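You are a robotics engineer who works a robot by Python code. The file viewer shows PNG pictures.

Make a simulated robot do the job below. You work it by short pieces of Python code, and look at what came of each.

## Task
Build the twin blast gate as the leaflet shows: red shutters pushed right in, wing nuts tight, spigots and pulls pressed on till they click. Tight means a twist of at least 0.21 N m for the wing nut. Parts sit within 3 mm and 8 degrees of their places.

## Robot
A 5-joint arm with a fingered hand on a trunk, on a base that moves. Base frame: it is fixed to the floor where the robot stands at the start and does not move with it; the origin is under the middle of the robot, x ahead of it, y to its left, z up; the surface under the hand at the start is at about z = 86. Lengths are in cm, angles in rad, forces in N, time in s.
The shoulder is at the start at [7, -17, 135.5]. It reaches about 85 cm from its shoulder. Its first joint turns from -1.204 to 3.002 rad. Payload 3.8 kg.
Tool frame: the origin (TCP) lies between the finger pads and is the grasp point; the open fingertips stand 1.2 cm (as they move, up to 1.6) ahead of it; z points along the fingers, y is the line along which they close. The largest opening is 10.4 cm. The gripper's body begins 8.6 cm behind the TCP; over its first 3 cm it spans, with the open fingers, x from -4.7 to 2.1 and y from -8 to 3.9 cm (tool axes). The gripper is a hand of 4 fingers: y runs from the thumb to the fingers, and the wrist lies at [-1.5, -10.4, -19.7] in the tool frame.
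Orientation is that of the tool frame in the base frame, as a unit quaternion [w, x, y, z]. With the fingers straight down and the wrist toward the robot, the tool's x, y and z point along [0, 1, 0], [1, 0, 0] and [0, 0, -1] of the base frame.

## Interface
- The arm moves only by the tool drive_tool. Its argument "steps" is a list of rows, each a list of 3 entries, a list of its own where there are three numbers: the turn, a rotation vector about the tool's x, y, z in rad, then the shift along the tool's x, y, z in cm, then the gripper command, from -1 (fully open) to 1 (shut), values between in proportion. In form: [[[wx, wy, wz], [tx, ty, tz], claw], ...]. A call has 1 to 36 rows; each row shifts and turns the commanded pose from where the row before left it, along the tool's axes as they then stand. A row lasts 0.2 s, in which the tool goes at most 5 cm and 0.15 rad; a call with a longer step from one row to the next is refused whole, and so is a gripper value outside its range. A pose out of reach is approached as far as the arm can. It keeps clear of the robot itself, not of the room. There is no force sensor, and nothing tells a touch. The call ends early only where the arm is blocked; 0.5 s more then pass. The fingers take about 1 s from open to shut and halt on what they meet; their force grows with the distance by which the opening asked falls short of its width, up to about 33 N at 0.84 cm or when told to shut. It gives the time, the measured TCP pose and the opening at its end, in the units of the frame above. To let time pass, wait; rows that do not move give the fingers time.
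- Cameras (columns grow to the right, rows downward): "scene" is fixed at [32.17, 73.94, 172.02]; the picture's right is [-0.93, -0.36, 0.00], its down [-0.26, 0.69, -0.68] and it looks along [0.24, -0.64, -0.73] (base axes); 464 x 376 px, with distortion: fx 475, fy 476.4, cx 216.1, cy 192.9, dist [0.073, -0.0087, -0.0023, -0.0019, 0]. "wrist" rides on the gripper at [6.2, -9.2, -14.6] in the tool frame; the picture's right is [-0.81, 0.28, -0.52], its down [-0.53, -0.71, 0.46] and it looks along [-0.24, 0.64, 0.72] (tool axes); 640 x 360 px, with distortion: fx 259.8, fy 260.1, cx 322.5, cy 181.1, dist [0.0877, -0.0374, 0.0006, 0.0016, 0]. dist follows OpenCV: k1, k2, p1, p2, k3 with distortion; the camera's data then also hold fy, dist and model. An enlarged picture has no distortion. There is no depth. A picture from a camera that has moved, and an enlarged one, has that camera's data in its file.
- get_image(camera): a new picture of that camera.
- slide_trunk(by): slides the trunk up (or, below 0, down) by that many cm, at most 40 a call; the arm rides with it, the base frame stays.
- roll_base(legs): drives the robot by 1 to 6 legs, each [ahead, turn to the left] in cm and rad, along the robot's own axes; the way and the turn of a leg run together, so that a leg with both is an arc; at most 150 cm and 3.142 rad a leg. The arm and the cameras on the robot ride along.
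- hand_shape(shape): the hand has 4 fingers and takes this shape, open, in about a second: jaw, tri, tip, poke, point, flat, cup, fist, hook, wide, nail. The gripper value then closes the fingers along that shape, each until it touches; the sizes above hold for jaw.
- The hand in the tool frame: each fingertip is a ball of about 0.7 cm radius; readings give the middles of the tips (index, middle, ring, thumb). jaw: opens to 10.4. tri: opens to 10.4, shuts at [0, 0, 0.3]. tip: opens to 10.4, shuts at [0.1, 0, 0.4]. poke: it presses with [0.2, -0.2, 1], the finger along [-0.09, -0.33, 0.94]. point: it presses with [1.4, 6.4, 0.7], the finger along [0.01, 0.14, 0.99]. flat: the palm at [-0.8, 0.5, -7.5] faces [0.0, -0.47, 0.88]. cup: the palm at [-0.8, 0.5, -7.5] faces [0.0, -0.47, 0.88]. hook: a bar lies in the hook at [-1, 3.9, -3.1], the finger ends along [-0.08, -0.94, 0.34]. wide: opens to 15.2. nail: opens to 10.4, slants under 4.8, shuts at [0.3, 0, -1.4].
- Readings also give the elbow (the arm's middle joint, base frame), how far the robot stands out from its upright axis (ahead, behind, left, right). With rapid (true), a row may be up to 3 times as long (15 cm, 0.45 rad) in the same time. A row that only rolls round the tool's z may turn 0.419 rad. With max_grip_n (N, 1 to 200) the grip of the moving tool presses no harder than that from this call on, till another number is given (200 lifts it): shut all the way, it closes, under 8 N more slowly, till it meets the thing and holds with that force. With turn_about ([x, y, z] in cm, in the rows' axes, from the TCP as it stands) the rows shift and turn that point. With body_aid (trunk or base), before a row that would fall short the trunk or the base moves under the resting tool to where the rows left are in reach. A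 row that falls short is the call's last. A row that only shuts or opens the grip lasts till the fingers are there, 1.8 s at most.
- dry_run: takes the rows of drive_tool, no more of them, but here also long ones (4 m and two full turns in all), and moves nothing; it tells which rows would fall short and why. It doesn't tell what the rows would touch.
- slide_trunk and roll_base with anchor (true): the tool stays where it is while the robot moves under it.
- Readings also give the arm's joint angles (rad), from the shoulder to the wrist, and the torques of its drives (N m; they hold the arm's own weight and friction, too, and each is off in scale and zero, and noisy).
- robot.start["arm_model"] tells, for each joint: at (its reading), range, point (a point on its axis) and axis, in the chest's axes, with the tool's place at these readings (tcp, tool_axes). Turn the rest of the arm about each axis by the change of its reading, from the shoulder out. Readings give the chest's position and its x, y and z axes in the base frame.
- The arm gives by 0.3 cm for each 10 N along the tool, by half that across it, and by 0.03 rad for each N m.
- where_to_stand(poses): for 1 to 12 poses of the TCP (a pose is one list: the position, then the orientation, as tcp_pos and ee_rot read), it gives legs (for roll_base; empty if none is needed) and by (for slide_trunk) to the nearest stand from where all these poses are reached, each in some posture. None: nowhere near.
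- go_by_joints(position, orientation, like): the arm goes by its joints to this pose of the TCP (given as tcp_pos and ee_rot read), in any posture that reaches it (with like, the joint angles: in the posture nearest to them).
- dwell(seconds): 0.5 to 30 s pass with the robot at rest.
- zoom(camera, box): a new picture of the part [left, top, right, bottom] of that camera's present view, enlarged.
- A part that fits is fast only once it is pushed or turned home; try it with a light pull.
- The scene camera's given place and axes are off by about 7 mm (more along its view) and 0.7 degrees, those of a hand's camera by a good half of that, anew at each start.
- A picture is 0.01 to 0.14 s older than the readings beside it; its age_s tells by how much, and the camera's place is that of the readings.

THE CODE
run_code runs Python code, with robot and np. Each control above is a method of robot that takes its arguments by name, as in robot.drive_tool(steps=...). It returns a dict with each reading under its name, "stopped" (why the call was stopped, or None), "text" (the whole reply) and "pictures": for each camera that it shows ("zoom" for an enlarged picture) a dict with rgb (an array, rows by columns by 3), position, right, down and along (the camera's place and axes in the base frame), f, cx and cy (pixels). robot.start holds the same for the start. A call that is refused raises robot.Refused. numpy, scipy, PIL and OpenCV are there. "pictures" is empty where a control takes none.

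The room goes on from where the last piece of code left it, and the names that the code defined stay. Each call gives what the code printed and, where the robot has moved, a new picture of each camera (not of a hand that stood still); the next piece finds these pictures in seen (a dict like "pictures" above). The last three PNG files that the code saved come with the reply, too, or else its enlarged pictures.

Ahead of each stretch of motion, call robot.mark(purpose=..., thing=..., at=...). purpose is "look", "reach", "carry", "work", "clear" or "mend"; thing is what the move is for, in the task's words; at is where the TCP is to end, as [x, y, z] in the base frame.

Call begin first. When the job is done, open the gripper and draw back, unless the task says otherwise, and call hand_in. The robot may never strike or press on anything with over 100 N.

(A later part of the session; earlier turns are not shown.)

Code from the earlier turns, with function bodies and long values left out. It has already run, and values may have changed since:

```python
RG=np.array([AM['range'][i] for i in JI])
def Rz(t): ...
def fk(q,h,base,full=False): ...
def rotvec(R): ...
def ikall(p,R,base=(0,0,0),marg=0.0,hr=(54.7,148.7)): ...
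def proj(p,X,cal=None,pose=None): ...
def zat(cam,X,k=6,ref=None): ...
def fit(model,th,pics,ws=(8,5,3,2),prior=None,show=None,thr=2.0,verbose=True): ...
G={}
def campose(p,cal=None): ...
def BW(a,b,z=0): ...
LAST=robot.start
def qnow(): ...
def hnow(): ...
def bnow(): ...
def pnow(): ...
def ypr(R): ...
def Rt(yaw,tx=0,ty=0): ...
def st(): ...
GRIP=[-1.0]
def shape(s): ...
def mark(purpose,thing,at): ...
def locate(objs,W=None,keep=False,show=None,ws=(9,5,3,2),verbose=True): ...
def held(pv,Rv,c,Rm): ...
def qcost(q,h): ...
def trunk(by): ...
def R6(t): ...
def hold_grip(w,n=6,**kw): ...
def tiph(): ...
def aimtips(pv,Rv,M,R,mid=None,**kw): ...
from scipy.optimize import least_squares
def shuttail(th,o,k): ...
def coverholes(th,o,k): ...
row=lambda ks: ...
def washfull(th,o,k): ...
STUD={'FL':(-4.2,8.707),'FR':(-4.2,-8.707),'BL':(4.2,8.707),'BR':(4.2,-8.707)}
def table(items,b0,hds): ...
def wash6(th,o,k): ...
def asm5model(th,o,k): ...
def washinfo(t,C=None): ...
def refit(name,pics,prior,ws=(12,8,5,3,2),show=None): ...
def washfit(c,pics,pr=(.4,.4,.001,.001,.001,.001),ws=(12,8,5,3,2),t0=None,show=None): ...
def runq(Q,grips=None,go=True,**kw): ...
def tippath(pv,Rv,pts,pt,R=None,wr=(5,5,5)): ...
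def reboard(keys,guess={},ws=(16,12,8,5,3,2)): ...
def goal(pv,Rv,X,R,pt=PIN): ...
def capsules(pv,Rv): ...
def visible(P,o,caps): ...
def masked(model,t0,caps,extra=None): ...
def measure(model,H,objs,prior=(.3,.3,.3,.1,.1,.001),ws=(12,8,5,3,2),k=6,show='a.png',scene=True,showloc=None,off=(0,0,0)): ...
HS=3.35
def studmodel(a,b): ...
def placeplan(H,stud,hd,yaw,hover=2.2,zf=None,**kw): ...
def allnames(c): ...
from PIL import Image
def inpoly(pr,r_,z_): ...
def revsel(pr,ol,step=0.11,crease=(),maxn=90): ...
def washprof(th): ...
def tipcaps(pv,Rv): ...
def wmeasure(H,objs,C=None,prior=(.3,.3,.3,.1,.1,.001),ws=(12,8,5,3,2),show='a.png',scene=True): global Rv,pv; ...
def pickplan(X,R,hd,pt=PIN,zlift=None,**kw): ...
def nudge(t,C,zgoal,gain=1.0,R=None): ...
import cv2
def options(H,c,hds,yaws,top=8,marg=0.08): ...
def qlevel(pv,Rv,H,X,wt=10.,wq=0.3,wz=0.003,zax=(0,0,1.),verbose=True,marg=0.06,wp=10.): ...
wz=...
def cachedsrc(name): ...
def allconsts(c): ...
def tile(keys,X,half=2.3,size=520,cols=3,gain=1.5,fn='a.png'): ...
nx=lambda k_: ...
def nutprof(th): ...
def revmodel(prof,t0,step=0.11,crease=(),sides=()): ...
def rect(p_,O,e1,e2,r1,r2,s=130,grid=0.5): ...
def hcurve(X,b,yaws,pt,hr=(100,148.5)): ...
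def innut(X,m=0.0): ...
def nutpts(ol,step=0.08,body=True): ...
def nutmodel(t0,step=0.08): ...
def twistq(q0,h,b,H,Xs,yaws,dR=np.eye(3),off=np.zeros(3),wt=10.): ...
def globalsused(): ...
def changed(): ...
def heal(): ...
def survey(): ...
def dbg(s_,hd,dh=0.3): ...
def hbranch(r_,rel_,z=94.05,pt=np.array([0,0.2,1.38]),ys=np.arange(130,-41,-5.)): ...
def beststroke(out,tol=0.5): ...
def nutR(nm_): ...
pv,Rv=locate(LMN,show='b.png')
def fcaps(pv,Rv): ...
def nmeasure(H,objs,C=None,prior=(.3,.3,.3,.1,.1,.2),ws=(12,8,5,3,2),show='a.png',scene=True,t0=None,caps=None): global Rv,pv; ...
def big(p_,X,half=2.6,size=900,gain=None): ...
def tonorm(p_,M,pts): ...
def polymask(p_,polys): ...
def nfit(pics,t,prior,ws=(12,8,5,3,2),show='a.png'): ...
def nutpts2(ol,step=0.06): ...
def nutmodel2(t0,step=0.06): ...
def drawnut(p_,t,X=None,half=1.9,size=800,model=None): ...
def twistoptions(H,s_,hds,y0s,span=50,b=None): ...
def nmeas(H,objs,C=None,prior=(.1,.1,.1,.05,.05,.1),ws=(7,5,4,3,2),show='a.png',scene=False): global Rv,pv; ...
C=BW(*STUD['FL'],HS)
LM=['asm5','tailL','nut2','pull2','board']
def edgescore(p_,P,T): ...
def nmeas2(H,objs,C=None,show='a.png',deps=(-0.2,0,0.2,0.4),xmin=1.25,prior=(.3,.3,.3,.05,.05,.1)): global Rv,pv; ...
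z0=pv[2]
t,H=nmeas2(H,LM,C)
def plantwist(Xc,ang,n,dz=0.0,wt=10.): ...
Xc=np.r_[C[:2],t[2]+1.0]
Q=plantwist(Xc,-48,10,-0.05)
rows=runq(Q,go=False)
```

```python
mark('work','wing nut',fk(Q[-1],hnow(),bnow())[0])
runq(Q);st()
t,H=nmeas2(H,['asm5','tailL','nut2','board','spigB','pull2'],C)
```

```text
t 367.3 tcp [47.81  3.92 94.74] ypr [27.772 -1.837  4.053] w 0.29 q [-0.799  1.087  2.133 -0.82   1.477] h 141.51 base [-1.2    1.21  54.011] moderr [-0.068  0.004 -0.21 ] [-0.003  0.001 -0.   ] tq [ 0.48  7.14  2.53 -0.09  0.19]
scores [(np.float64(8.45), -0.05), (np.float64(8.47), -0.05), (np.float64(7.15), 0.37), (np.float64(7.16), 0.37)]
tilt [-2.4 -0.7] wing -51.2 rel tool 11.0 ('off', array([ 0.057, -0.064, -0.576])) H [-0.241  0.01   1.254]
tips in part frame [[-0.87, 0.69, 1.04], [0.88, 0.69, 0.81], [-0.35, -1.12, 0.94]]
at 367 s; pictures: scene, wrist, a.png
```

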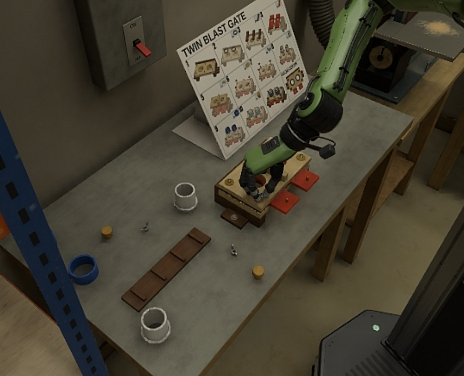

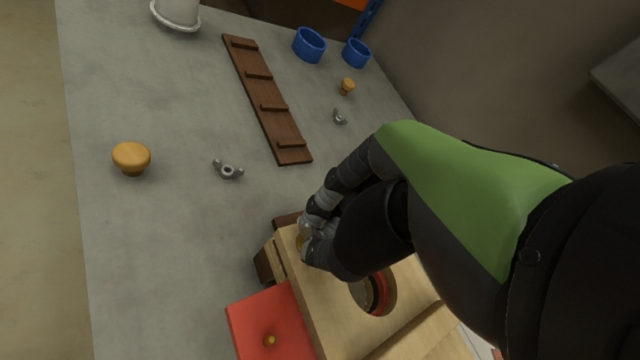

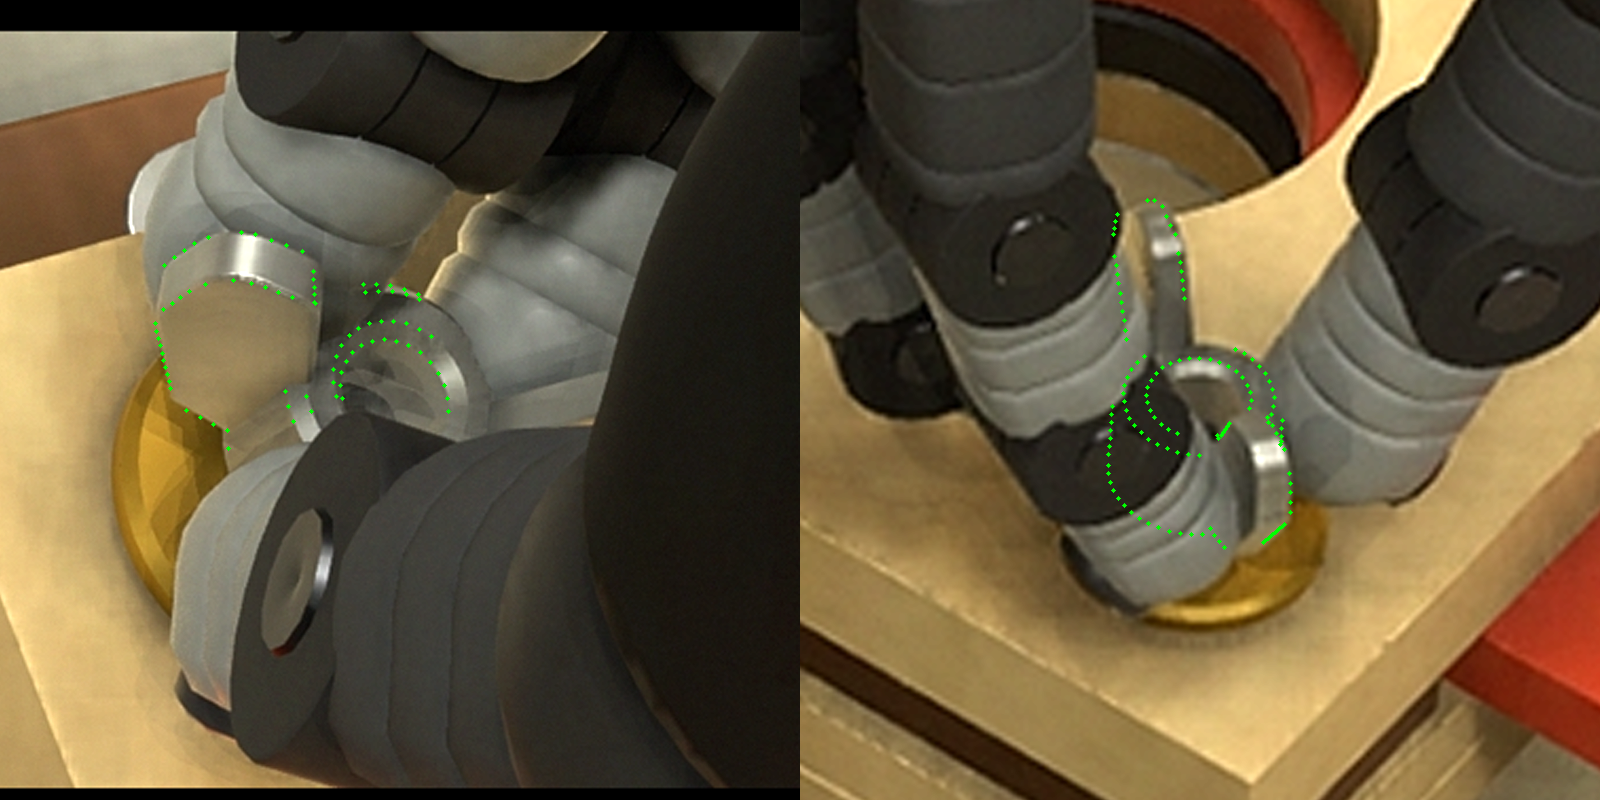

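```python
mark('clear','wing nut',pnow()+[0,0,3.3])
hold_grip(2.6,4);trunk(3.3)
mark('reach','wing nut',np.r_[C[:2],t[2]+1.6])
shape('poke');st();print(np.array(LAST['fingertips']))
def free_nut(s_,t0,objs,show='a.png',ws=(10,7,5,3),caps=None,prior=(.05,.05,.2,.02,.02,.3),scene=True,wrist=True):
    global pv,Rv
    pv,Rv=locate(objs,verbose=False);X=t0[:3]+[0,0,0.9];pics=([wz(locate.W,X,6)] if wrist else [])+([zat('scene',X,6)] if scene else []);t=np.array(t0)
    for p_ in pics: p_.pop('mask',None)
    cp=(caps or pokecaps)(pv,Rv)
    t=fit(masked(nutmodel(t,0.06),t,cp),t,pics,ws=ws,prior=list(prior),verbose=False);t=fit(masked(nutmodel2(t),t,cp),t,pics,ws=(3,2),prior=list(prior))
    if show: Image.fromarray(np.hstack([drawnut(p_,t,half=3.2,model=nutmodel) for p_ in pics])).save(show)
    print('nut off',(Rz(G['ba']).T@(t[:3]-BW(*STUD[s_],HS))).round(3),'tilt',np.degrees(t[3:5]).round(1),'wing %.1f'%np.degrees(t[5]));measure.pics=pics;return t
def pokecaps(pv,Rv):
    i=np.array(LAST['fingertips'])[0];d=np.array([-0.09,-0.33,0.94])
    return [(pv+Rv@i,pv+Rv@(i-1.6*d),0.78),(pv+Rv@(i-1.8*d),pv+Rv@(i-5*d),1.05),(pv+Rv@(i-5*d),pv+Rv@(i-8*d),1.2)]
LM=['asm5','tailL','nut2','board','spigB','pull2']
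tn=free_nut('FL',np.r_[C[:2],t[2],0,0,t[5]],LM)
```

```text
t 371.7 tcp [48.    3.68 97.96] ypr [27.87  -1.841  4.054] w 0.0 q [-0.798  1.082  2.128 -0.815  1.47 ] h 144.67 base [-1.19   1.04  54.007] moderr [ 0.095  0.008 -0.005] [-0.002  0.001 -0.   ] tq [0.81 8.37 3.13 0.13 0.26]
[[ 0.15  0.3   0.43]
 [-0.89 -0.3  -4.45]
 [-2.45 -0.57 -5.18]
 [ 0.99 -0.02 -3.88]]
fit [47.965  3.683 93.624 -0.009  0.008 -0.929] n 618 med 0.34 inl 0.89
nut off [ 0.026 -0.04  -0.575] tilt [-0.5  0.5] wing -53.2
at 372 s; pictures: scene, wrist, a.png
```

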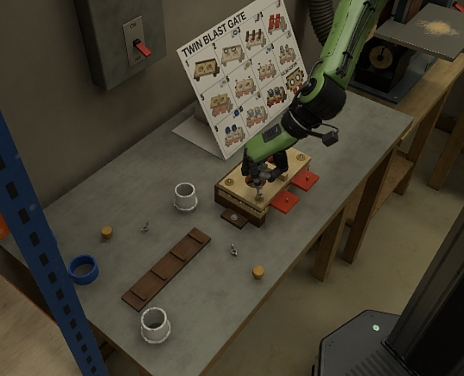

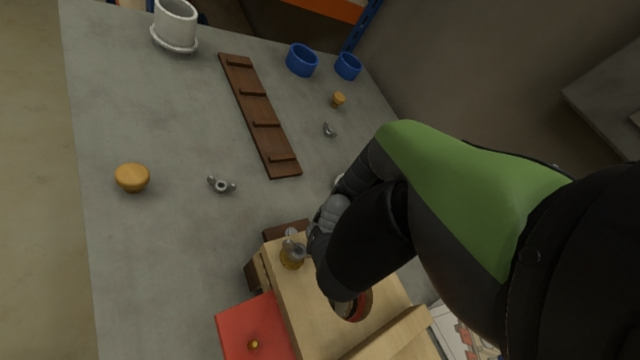

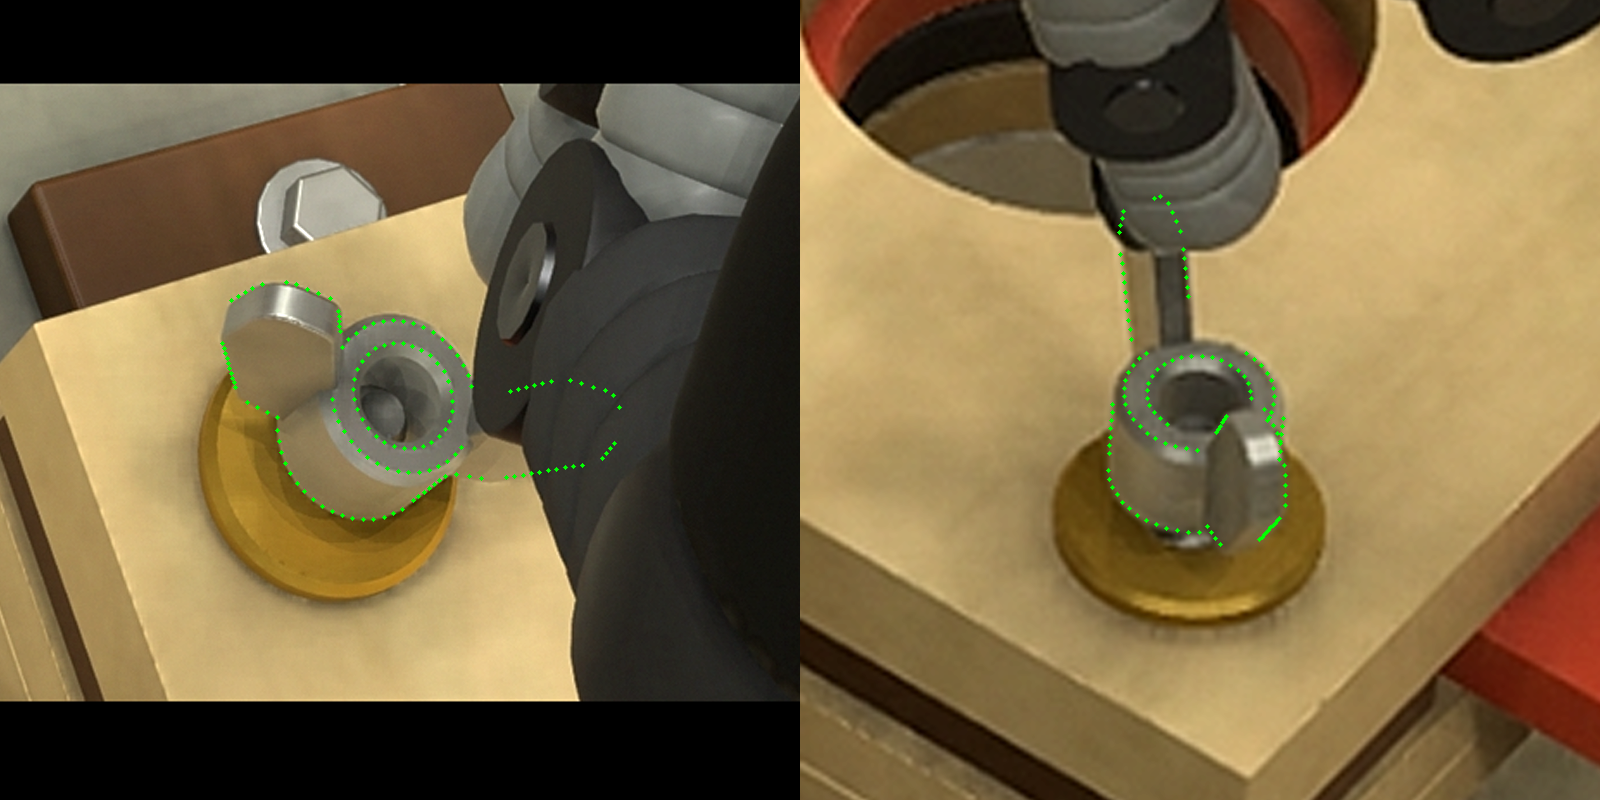

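```python
POKE=np.array([0.15,0.3,0.43])
def tipq(pts,R,q0,h,b,off=np.zeros(3),dR=np.eye(3),wr=(5,5,3),pt=None):
    pt=POKE if pt is None else pt;Q=[];q=np.array(q0);dev=[]
    for X in pts:
        def res(x):
            p,Rq=fk(x,h,b);Rq=dR@Rq;return np.r_[10*(p+off+Rq@pt-X),np.array(wr)*rotvec(R@Rq.T),0.02*(x-q)]
        q=least_squares(res,np.clip(q,RG[:,0]+0.041,RG[:,1]-0.041),bounds=(RG[:,0]+0.04,RG[:,1]-0.04)).x;Q.append(q);r_=res(q);dev.append(np.r_[np.linalg.norm(r_[:3])/10,np.degrees(r_[3:6]/np.array(wr))])
    return np.array(Q),np.array(dev)
def circpts(c,rho,a0,a1,n,z0,z1):
    s=np.linspace(0,1,n+1)[1:];a=np.radians(a0+(a1-a0)*s);return np.c_[c[0]+rho*np.cos(a),c[1]+rho*np.sin(a),z0+(z1-z0)*s]
def spinsurvey(c,b,poses):
    for yw,tx_,ty_ in poses:
        R_=Rt(yw,tx_,ty_);o=ikall(c-R_@POKE,R_,b,marg=0.05,hr=(100,148.3))
        if not o: print(yw,tx_,ty_,'none');continue
        q,h=min(o,key=lambda x:qcost(*x));Q,dev=tipq(circpts(c,1.55,0,-720,24,c[2],c[2]),R_,q,h,b);Q=Q[11:];dev=dev[11:]
        print(yw,tx_,ty_,'h %.1f'%h,q.round(2),'range',np.ptp(Q,axis=0).round(2),'dev',np.abs(dev).max(0).round(1),'step %.2f'%np.abs(np.diff(Q,axis=0)).max())
cc=np.r_[C[:2],tn[2]+1.3]
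spinsurvey(cc,bnow(),[(28,-2,4),(28,0,0),(40,0,0),(50,0,0),(60,0,0),(75,0,0),(28,-10,0),(40,-10,0),(40,-15,5),(50,-15,5),(60,-15,5),(40,0,8),(50,0,8)])
```

```text
28 -2 4 h 143.2 [-0.78  1.01  2.09 -0.79  1.4 ] range [0.13 0.18 0.08 0.1  0.2 ] dev [0.  1.4 1.6 0.6] step 0.05
28 0 0 h 138.2 [-0.93  1.42  2.26 -0.96  1.78] range [0.14 0.26 0.09 0.15 0.31] dev [0.  2.6 1.2 3.5] step 0.11
40 0 0 h 140.8 [-0.9   1.3   2.15 -0.73  1.49] range [0.12 0.21 0.09 0.13 0.24] dev [0.  3.  1.8 2.8] step 0.07
50 0 0 h 141.8 [-0.92  1.31  2.07 -0.55  1.37] range [0.12 0.2  0.09 0.15 0.22] dev [0.  3.7 2.  2.8] step 0.06
60 0 0 h 142.2 [-0.94  1.37  2.01 -0.38  1.28] range [0.13 0.22 0.1  0.17 0.22] dev [0.  4.9 2.3 3.2] step 0.08
75 0 0 h 142.0 [-0.98  1.46  1.93 -0.14  1.16] range [0.16 0.29 0.18 0.33 0.16] dev [0.  5.2 6.1 9.1] step 0.18
28 -10 0 none
40 -10 0 none
40 -15 5 none
50 -15 5 none
60 -15 5 h 147.2 [-0.78  0.93  1.73  0.02  0.92] range [0.09 0.1  0.09 0.14 0.07] dev [0.  0.7 1.2 2.7] step 0.04
40 0 8 h 142.6 [-0.9   1.25  2.03 -0.49  1.53] range [0.13 0.21 0.09 0.12 0.21] dev [0.  3.8 2.2 1.9] step 0.06
50 0 8 h 142.6 [-0.93  1.33  1.97 -0.33  1.47] range [0.14 0.24 0.1  0.15 0.22] dev [0.  5.4 2.5 2.2] step 0.07
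at 372 s; pictures: none, as the robot has not moved
```

```python
RHO=1.55
def tipnow(): return pv+Rv@POKE
def tipinfo(c):
    d=tipnow()-c;a=np.degrees(np.arctan2(d[1],d[0]));print('tip rho %.2f ang %.1f z %.2f'%(np.linalg.norm(d[:2]),a,d[2]),'finger',np.array(LAST['fingertips'])[0]);return a
def tipmove(pts,R=None,wr=(5,5,3),go=True):
    q0,h,b=qnow(),hnow(),bnow();p0,R0=fk(q0,h,b);Q,dev=tipq(pts,Rv if R is None else R,q0,h,b,off=pv-p0,dR=Rv@R0.T,wr=wr)
    print('dev',np.abs(dev).max(0).round(2),'step %.2f'%np.abs(np.diff(np.vstack([q0,Q]),axis=0)).max())
    if go: runq(Q)
    return Q
a0=np.degrees(tn[5])+90;X=np.r_[C[:2]+1.62*np.array([np.cos(np.radians(a0)),np.sin(np.radians(a0))]),tn[2]+1.4]
dz=aimtips(pv,Rv,X,Rv,mid=POKE);print(dz);trunk(dz);st()
tn2=free_nut('FL',tn,LM,wrist=False);tipinfo(tn[:3]);Rspin=Rv.copy()
```

```text
-5.079322442579425
t 373.9 tcp [48.94  4.43 95.42] ypr [27.865 -1.998  4.015] w 0.0 q [-0.848  1.264  2.171 -0.84   1.656] h 139.74 base [-1.31   1.15  54.007] moderr [ 0.059  0.    -0.026] [ 0.001 -0.001 -0.001] tq [2.41 7.85 2.47 0.14 0.2 ]
fit [47.967  3.71  93.653 -0.014 -0.006 -0.931] n 260 med 0.29 inl 0.9
nut off [ 0.02  -0.014 -0.545] tilt [-0.8 -0.3] wing -53.4
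tip rho 1.61 ang 40.5 z 1.45 finger [ 0.19 -0.01  0.27]
at 374 s; pictures: scene, wrist, a.png
```

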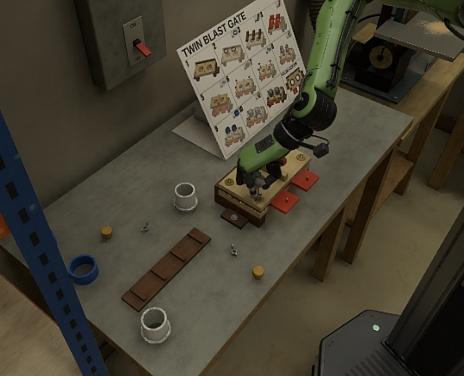

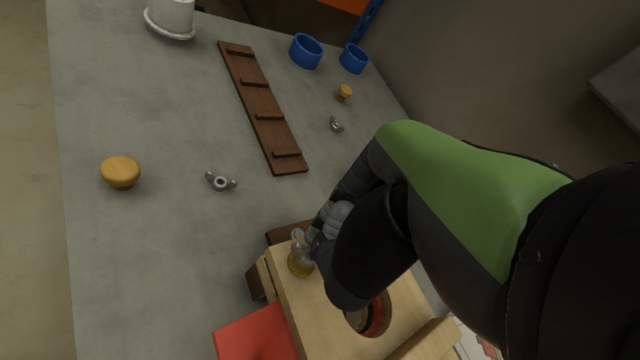

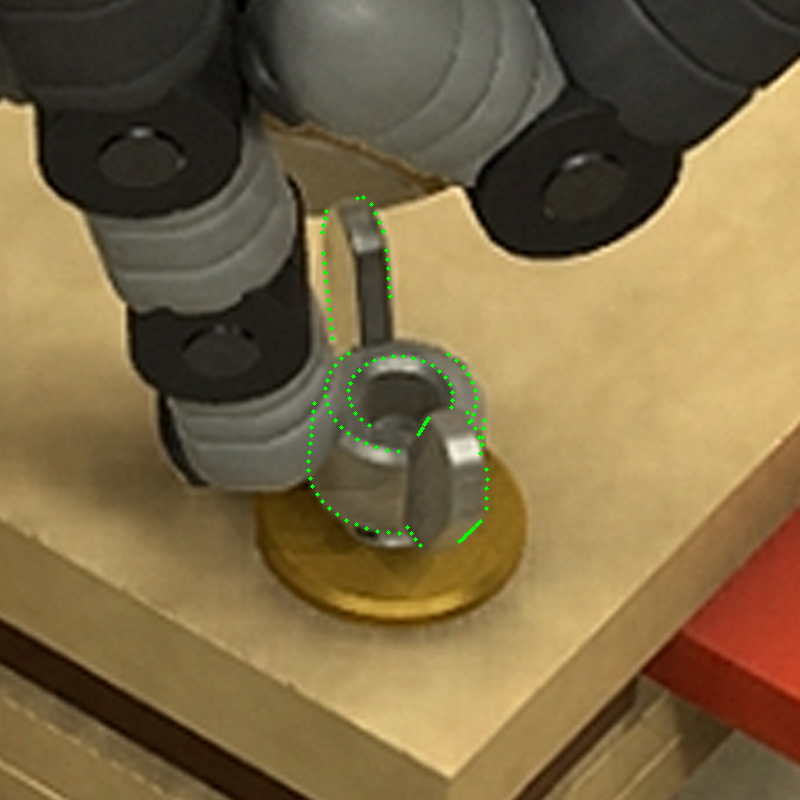

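```python
POKE=np.array([0.21,0.02,0.31]);a_=tipinfo(tn[:3]);zc=tn[2]+1.45
pts=circpts(C,RHO,a_,a_-360,18,tipnow()[2],zc-0.05)
Q=tipmove(pts,go=False);Q=tipmove(pts,wr=(5,5,1.5),go=False)
print([np.round(ypr(fk(q,hnow(),bnow())[1]),1).tolist() for q in Q[::2]])
```

```text
tip rho 1.35 ang 45.2 z 1.56 finger [ 0.19 -0.01  0.27]
dev [0.   3.96 1.51 4.26] step 0.04
dev [0.   2.35 1.44 8.75] step 0.04
[[27.3, -1.8, 3.9], [23.5, -1.0, 3.2], [20.2, -0.4, 2.6], [19.2, 0.1, 2.4], [20.8, 0.3, 2.5], [24.0, -0.3, 3.1], [26.9, -1.4, 3.7], [28.7, -2.4, 4.2], [29.3, -2.6, 4.3]]
at 374 s; pictures: none, as the robot has not moved
```

```python
pts=circpts(C,RHO,a_,-345,20,tipnow()[2],zc-0.08)
mark('work','wing nut',pts[-1]-Rv@POKE)
Q=tipmove(pts);st()
pv,Rv=locate(LM,verbose=False);a_=tipinfo(tn[:3])
t0=tn.copy();t0[2]-=0.09;t0[5]=np.radians(a_-33)
tn2=free_nut('FL',t0,LM,wrist=True,ws=(12,8,5,3))
```

```text
dev [0.   3.95 1.5  4.27] step 0.04
t 378.4 tcp [49.6   3.9  95.03] ypr [27.21  -1.622  3.945] w 0.0 q [-0.857  1.283  2.15  -0.827  1.686] h 139.71 base [-1.17   1.2   53.999] moderr [-0.065 -0.111 -0.147] [0.001 0.003 0.002] tq [2.48 7.87 2.47 0.1  0.24]
tip rho 1.65 ang 15.1 z 1.26 finger [0.03 0.56 0.48]
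fit [47.974  3.697 93.554 -0.003 -0.001 -0.259] n 475 med 0.29 inl 0.88
nut off [ 0.03  -0.024 -0.645] tilt [-0.2 -0.1] wing -14.9
at 378 s; pictures: scene, wrist, a.png
```

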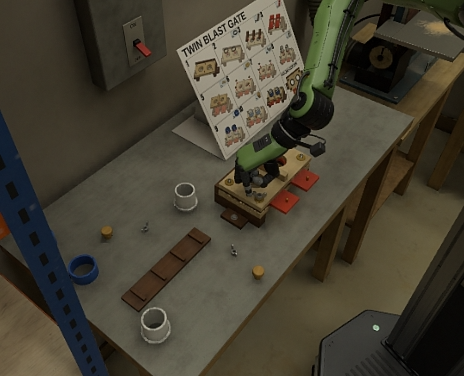

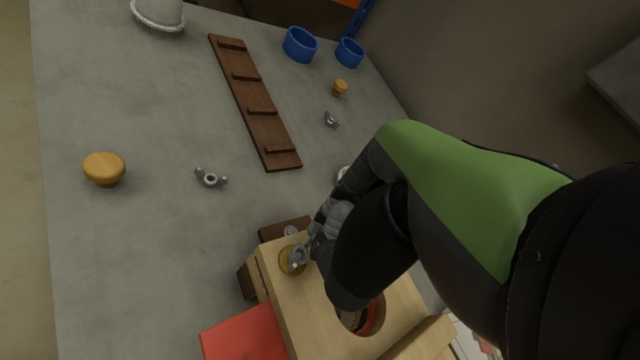

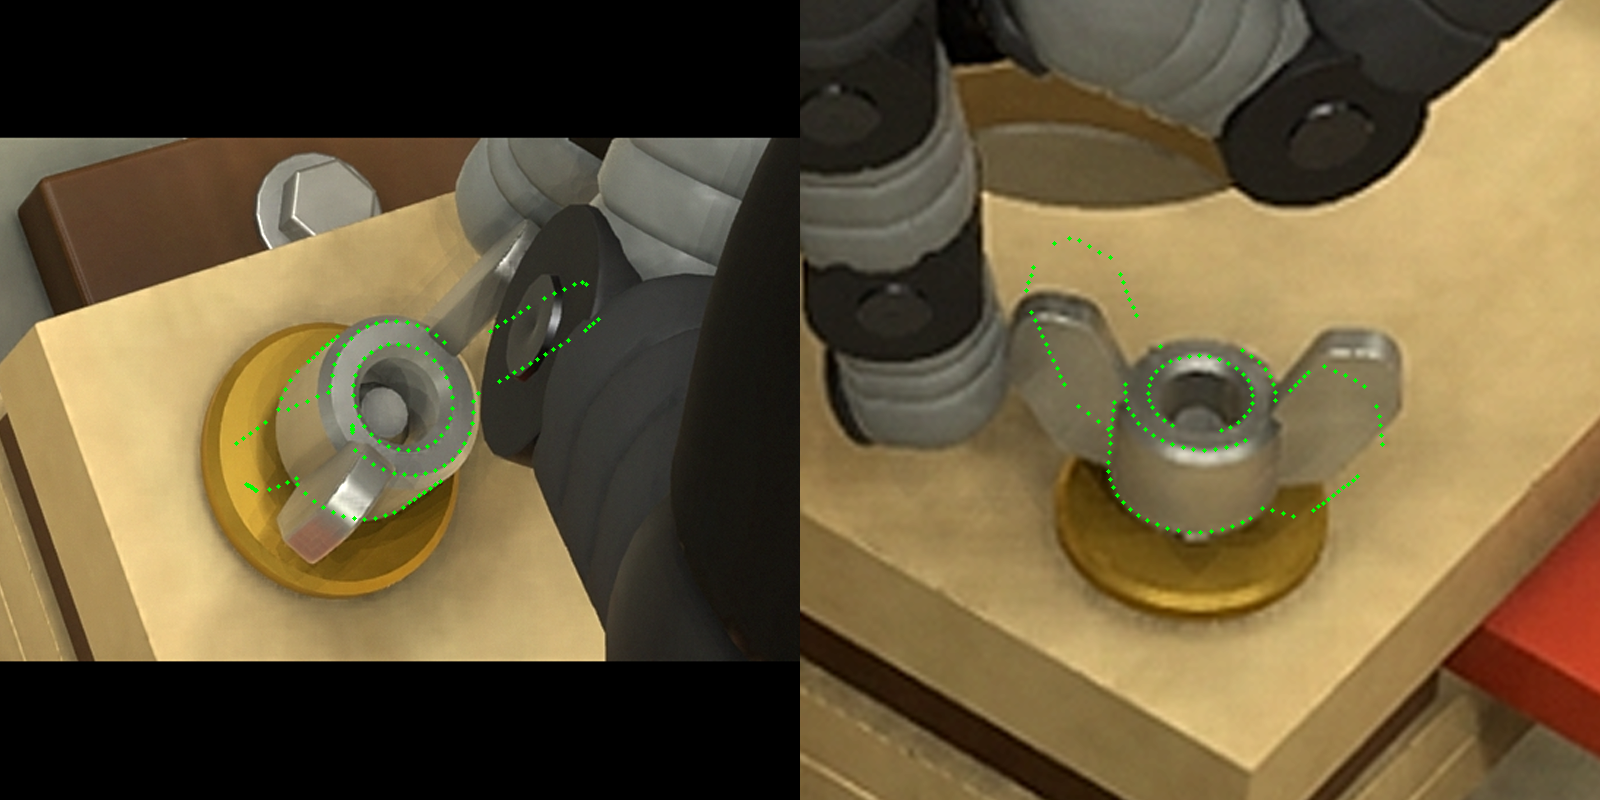

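```python
t0=tn2.copy();t0[5]=np.radians(10)
tn2=free_nut('FL',t0,LM,wrist=True,ws=(12,8,5,3),show=None)
ims=[]
for p_ in measure.pics:
    X=tn2[:3]+[0,0,0.9];im=drawnut(p_,tn2,half=3.6,model=nutmodel);_,M_=big(p_,X,3.6,800);o_=campose(p_)[0]
    for pt_,col in((POKE,(255,0,0)),(np.array(LAST['fingertips'])[0],(0,0,255))):
        c_=pv+Rv@pt_;uv=proj(p_,c_)[0]@M_[:,:2].T+M_[:,2];cv2.circle(im,(int(uv[0]),int(uv[1])),int(0.7*p_['f']/np.linalg.norm(c_-o_)*M_[0,0]),col,1)
    ims.append(im)
Image.fromarray(np.hstack(ims)).save('a.png');print(GRIP,LAST['text'][:900])
```

```text
fit [47.983  3.71  93.544  0.012 -0.008  0.204] n 646 med 0.33 inl 0.83
nut off [ 0.035 -0.008 -0.654] tilt [ 0.7 -0.5] wing 11.7
[-1.0] time_s: 378.4
tcp_pos: [49.6, 3.9, 95.03]
ee_rot: [-0.022, 0.52, 0.853, 0.03]
grip_width: 0.0
shape: poke
fingertips: [[0.03, 0.56, 0.48], [-0.93, -0.41, -4.74], [-2.41, -0.66, -5.48], [0.57, -0.27, -4.06]]
joint angles: [-0.857, 1.283, 0.0, 2.15, 0.0, -0.827, 1.686]
joint torques: [2.48, 7.87, -0.79, 2.47, -0.1, 0.1, 0.24]
elbow: [39.51, -26.58, 131.33]
joints allow a turn about the tool's z of: [0.0, 0.0]
trunk travel left (down, up): [-84.9, 9.1]
robot x, y, heading: [-1.34, 0.88, 0.944]
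stands out: [36.1, 27.2, 30.9, 57.1]
chest position: [-1.17, 1.2, 139.71]
chest axes: [[0.5878, 0.809, -0.0001], [-0.809, 0.5878, 0.0004], [0.0003, -0.0002, 1.0]]
at 378 s; pictures: a.png
```

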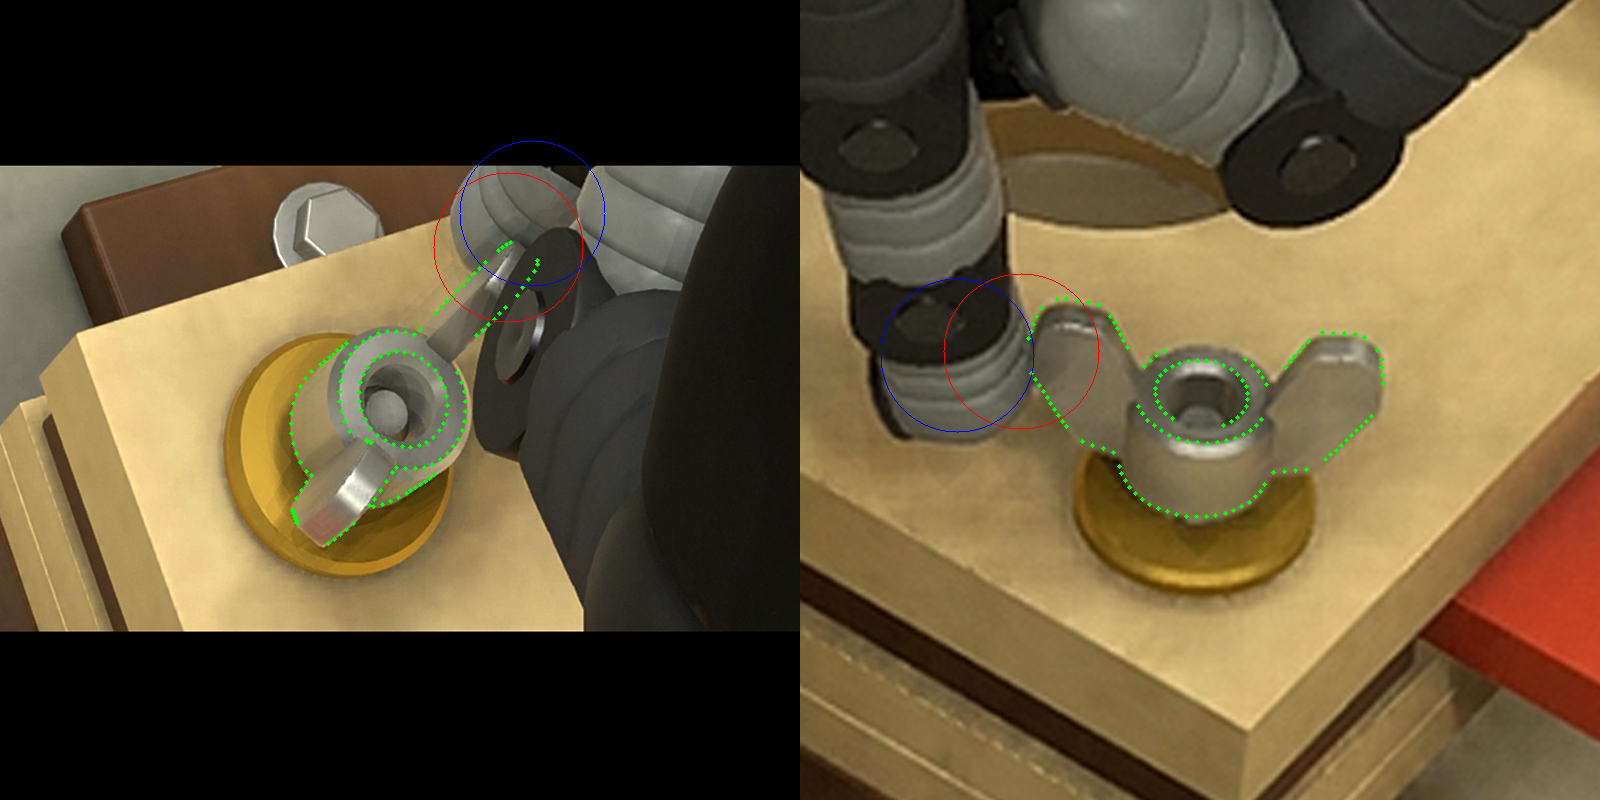

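```python
def tipmove(pts,R=None,wr=(5,5,3),go=True,**kw):
    q0,h,b=qnow(),hnow(),bnow();p0,R0=fk(q0,h,b);Q,dev=tipq(pts,Rv if R is None else R,q0,h,b,off=pv-p0,dR=Rv@R0.T,wr=wr)
    print('dev',np.abs(dev).max(0).round(2),'step %.2f'%np.abs(np.diff(np.vstack([q0,Q]),axis=0)).max())
    if go: runq(Q,**kw)
    return Q
def polar(c,rho,a,z): return np.r_[c[0]+rho*np.cos(np.radians(a)),c[1]+rho*np.sin(np.radians(a)),z]
CN=np.r_[tn2[:2],0]
mark('mend','wing nut',polar(CN,1.42,60,tn2[2]+1.4)-Rv@POKE)
tipmove([polar(CN,1.8,30,tn2[2]+1.35),polar(CN,1.65,47,tn2[2]+1.4),polar(CN,1.45,60,tn2[2]+1.42)],R=Rspin,max_grip_n=200);st()
tn3=free_nut('FL',tn2,LM,wrist=True,ws=(12,8,5,3));a_=tipinfo(tn3[:3])
```

```text
dev [0.   0.62 0.41 0.38] step 0.04
t 379.3 tcp [48.7   4.77 95.25] ypr [28.514 -2.356  4.336] w 0.0 q [-0.829  1.223  2.173 -0.836  1.609] h 139.71 base [-1.2    1.18  54.007] moderr [ 0.047 -0.069 -0.043] [-0.002 -0.     0.001] tq [2.2  7.78 2.94 0.05 0.21]
fit [47.955  3.701 93.539  0.005  0.016  0.185] n 361 med 0.24 inl 0.88
nut off [ 0.012 -0.026 -0.659] tilt [0.3 0.9] wing 10.6
tip rho 1.43 ang 61.9 z 1.52 finger [0.23 0.   0.28]
at 379 s; pictures: scene, wrist, a.png
```

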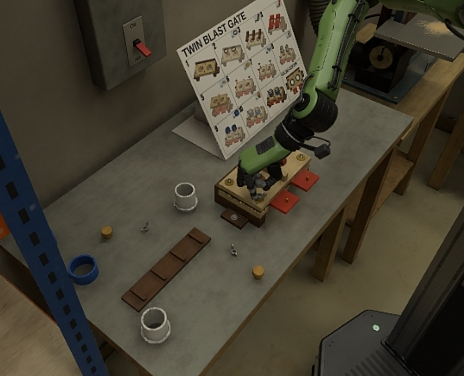

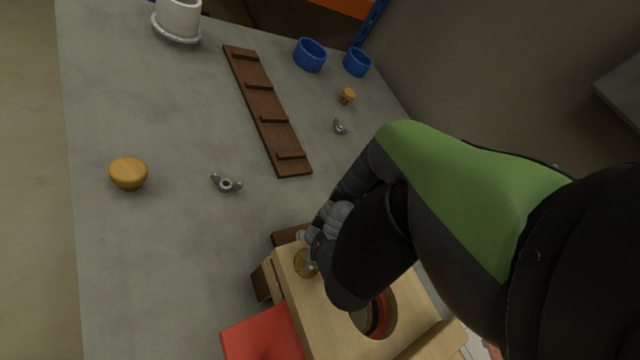

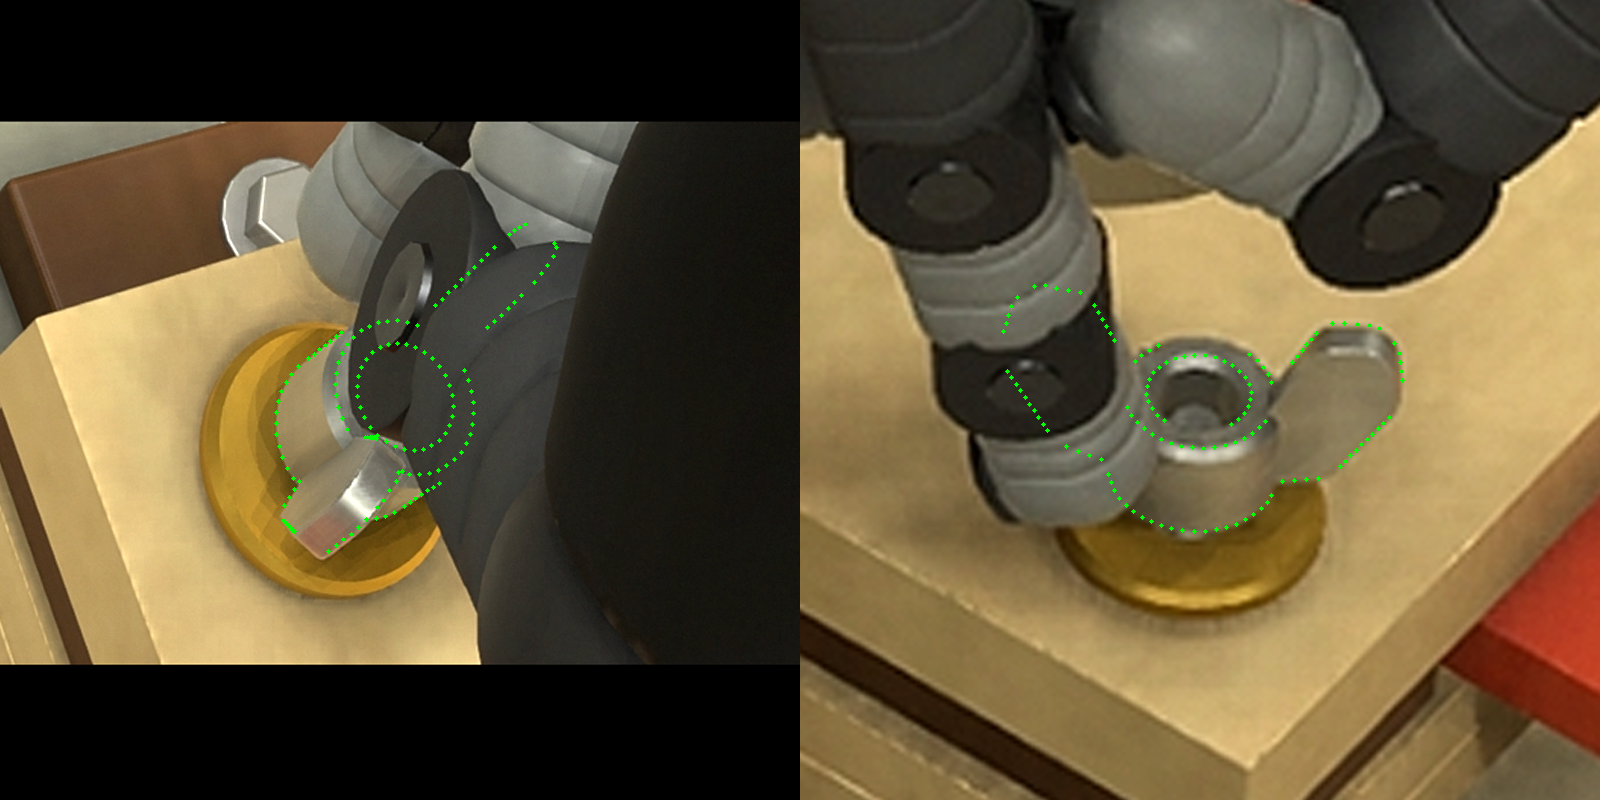

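```python
RHO=1.38;CN=np.r_[(tn2[:2]+tn3[:2])/2,0]
pts=circpts(CN,RHO,a_,-345,20,tipnow()[2],tn3[2]+1.35)
mark('work','wing nut',pts[-1]-Rv@POKE)
Q=tipmove(pts,R=Rspin);st()
def wingscan(s_,t0,objs,show='a.png',wrist=True,angs=range(0,180,10)):
    global pv,Rv
    pv,Rv=locate(objs,verbose=False);X=t0[:3]+[0,0,0.9];S_=zat('scene',X,6);o_=campose(S_)[0];cp=pokecaps(pv,Rv);sc=[]
    for a in angs:
        t=np.array(t0);t[3:5]=0;t[5]=np.radians(a);P,T=nutpts(R6(t).T@(o_-t[:3]),0.06,body=False);P=P@R6(t).T+t[:3];T=T@R6(t).T;k_=visible(P,o_,cp)
        sc.append(max(edgescore(S_,P[k_]@Rz(d).T+t[:3]-Rz(d)@t[:3],T[k_]@Rz(d).T) for d in np.radians([-4,-2,0,2,4])) if k_.sum()>10 else 0)
    t=np.array(t0);t[3:5]=0;t[5]=np.radians(list(angs)[int(np.argmax(sc))])
    t=free_nut(s_,t,objs,show=show,wrist=wrist,ws=(8,5,3));a=tipinfo(t[:3])
    d=pv+Rv@np.array(LAST['fingertips'])[0]-t[:3];aa=np.degrees(np.arctan2(d[1],d[0]));lag=(aa-np.degrees(t[5]))%180
    print('real tip rho %.2f, behind wing by %.0f deg; normal %.2f along %.2f'%(np.linalg.norm(d[:2]),lag,np.linalg.norm(d[:2])*np.sin(np.radians(lag)),np.linalg.norm(d[:2])*np.cos(np.radians(lag))));return t,a
t0=tn3.copy();t0[2]-=0.1
tn4,a_=wingscan('FL',t0,LM)
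```

```text
dev [0.   3.59 1.46 3.71] step 0.04
t 383.8 tcp [49.26  3.97 95.13] ypr [27.371 -1.589  3.784] w 0.0 q [-0.86   1.281  2.159 -0.834  1.681] h 139.65 base [-1.21   1.19  54.015] moderr [-0.033 -0.045 -0.012] [ 0.001 -0.     0.001] tq [ 0.79  8.54  1.99 -0.37  0.21]
fit [47.977  3.693 93.441 -0.006 -0.005  3.013] n 617 med 0.28 inl 0.85
nut off [ 0.035 -0.026 -0.758] tilt [-0.3 -0.3] wing 172.6
tip rho 1.39 ang 17.9 z 1.41 finger [0.09 0.49 0.39]
real tip rho 1.87, behind wing by 24 deg; normal 0.77 along 1.71
at 384 s; pictures: scene, wrist, a.png
```

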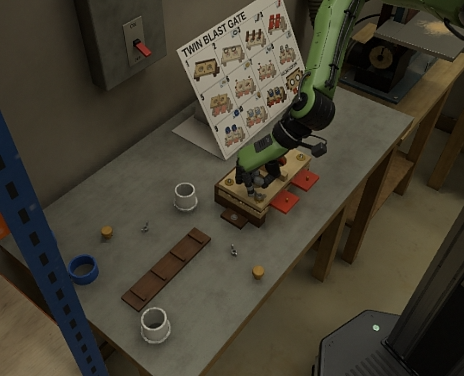

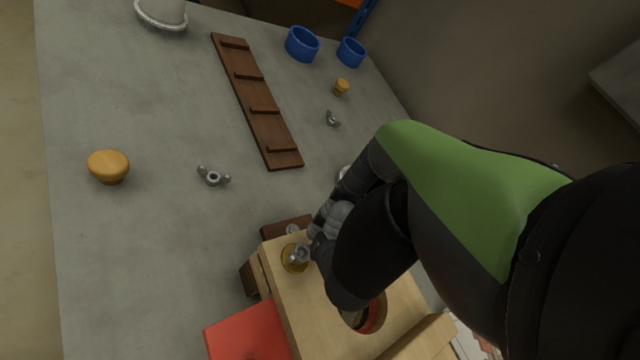

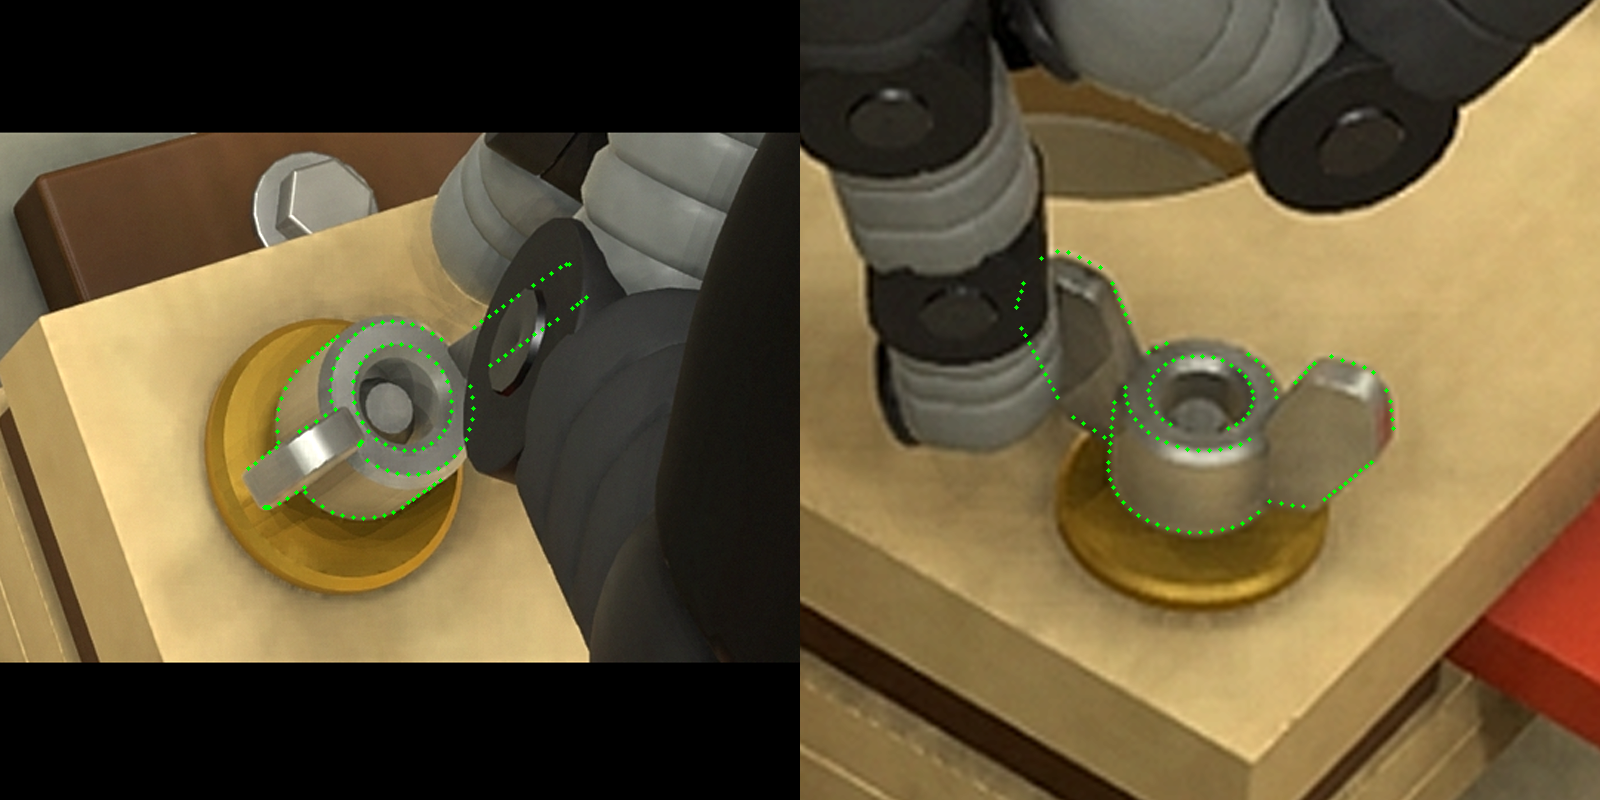

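```python
def ellpts(c,a0,a1,n,z0,z1,rx=1.4,ry=1.15,yaw=None):
    yaw=np.radians(ypr(Rv)[0] if yaw is None else yaw);s=np.linspace(0,1,n+1)[1:];a=np.radians(a0+(a1-a0)*s)-yaw
    P=np.c_[ry*np.cos(a),rx*np.sin(a),0*a]@Rz(yaw).T;return P+np.c_[0*s+c[0],0*s+c[1],z0+(z1-z0)*s]
TURN=718
pts=ellpts(CN,a_,a_-630,32,tipnow()[2],tn4[2]+1.4-0.175)
Q=tipmove(pts,R=Rspin);st()
t0=tn4.copy();t0[2]-=0.175
tn5,a_=wingscan('FL',t0,LM)
```

```text
dev [0.   3.52 1.46 3.64] step 0.04
t 390.9 tcp [47.38  4.88 95.02] ypr [28.264 -2.307  4.183] w 0.0 q [-0.812  1.155  2.197 -0.874  1.541] h 139.55 base [-1.36   1.01  54.019] moderr [0.004 0.173 0.153] [0.    0.    0.002] tq [1.47 8.39 2.46 0.07 0.28]
fit [48.019  3.745 93.428  0.02   0.015  1.144] n 75 med 0.45 inl 0.81
nut off [ 0.058  0.035 -0.77 ] tilt [1.1 0.8] wing 65.6
tip rho 1.47 ang 115.2 z 1.31 finger [ 0.3  -0.18  0.1 ]
real tip rho 1.54, behind wing by 58 deg; normal 1.30 along 0.83
at 391 s; pictures: scene, wrist, a.png
```

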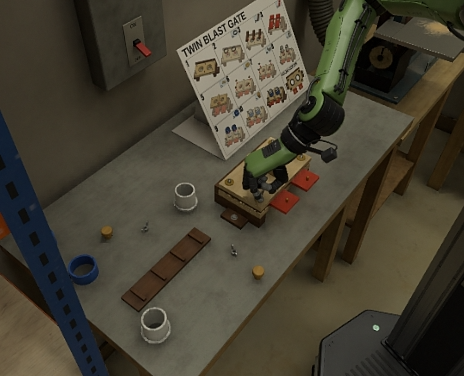

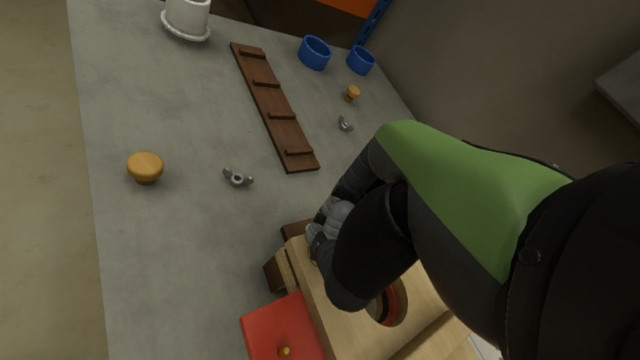

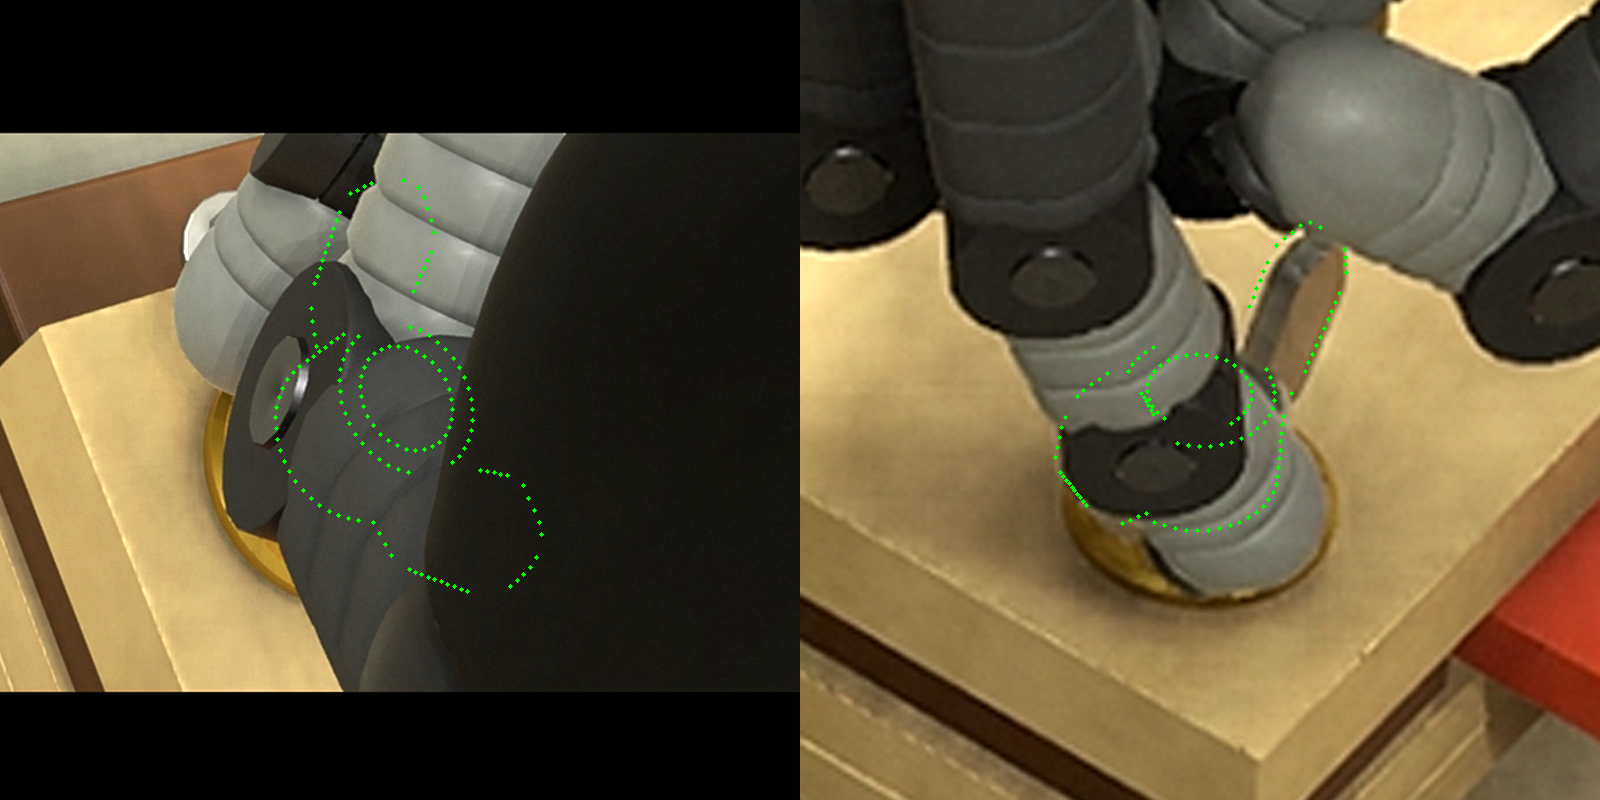

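```python
S_=measure.pics[1];o_=campose(S_)[0]
def farwing(S_,c,zs,angs,side):
    o_=campose(S_)[0];best=[]
    for a in angs:
        t=np.r_[c[:2],zs[0],0,0,np.radians(a)];P,T=nutpts2(R6(t).T@(o_-t[:3]),0.04);k_=(P[:,0]*side>0.75)&(P[:,2]<1.7)|((P[:,0]*side>0.75)&(P[:,0]*side<1.2));P=P[k_]@R6(t).T;T=T[k_]@R6(t).T
        for z in zs: best.append((edgescore(S_,P+np.r_[c[:2],z],T),a,z))
    return sorted(best)[::-1]
bs=farwing(S_,CN,C[2]+np.arange(-1.05,-0.7,0.02),np.arange(56,76,1.),-1);print([(round(s,2),a,round(z-C[2],2)) for s,a,z in bs[:6]])
tn5=np.r_[CN[:2],bs[0][2],0,0,np.radians(bs[0][1])];Image.fromarray(drawnut(S_,tn5,half=2.6)).save('a.png')
```

```text
[(np.float64(6.17), np.float64(69.0), np.float64(-0.93)), (np.float64(6.16), np.float64(69.0), np.float64(-0.95)), (np.float64(6.14), np.float64(69.0), np.float64(-0.91)), (np.float64(6.12), np.float64(68.0), np.float64(-0.89)), (np.float64(6.1), np.float64(68.0), np.float64(-0.87)), (np.float64(6.09), np.float64(69.0), np.float64(-0.97))]
at 391 s; pictures: a.png
```

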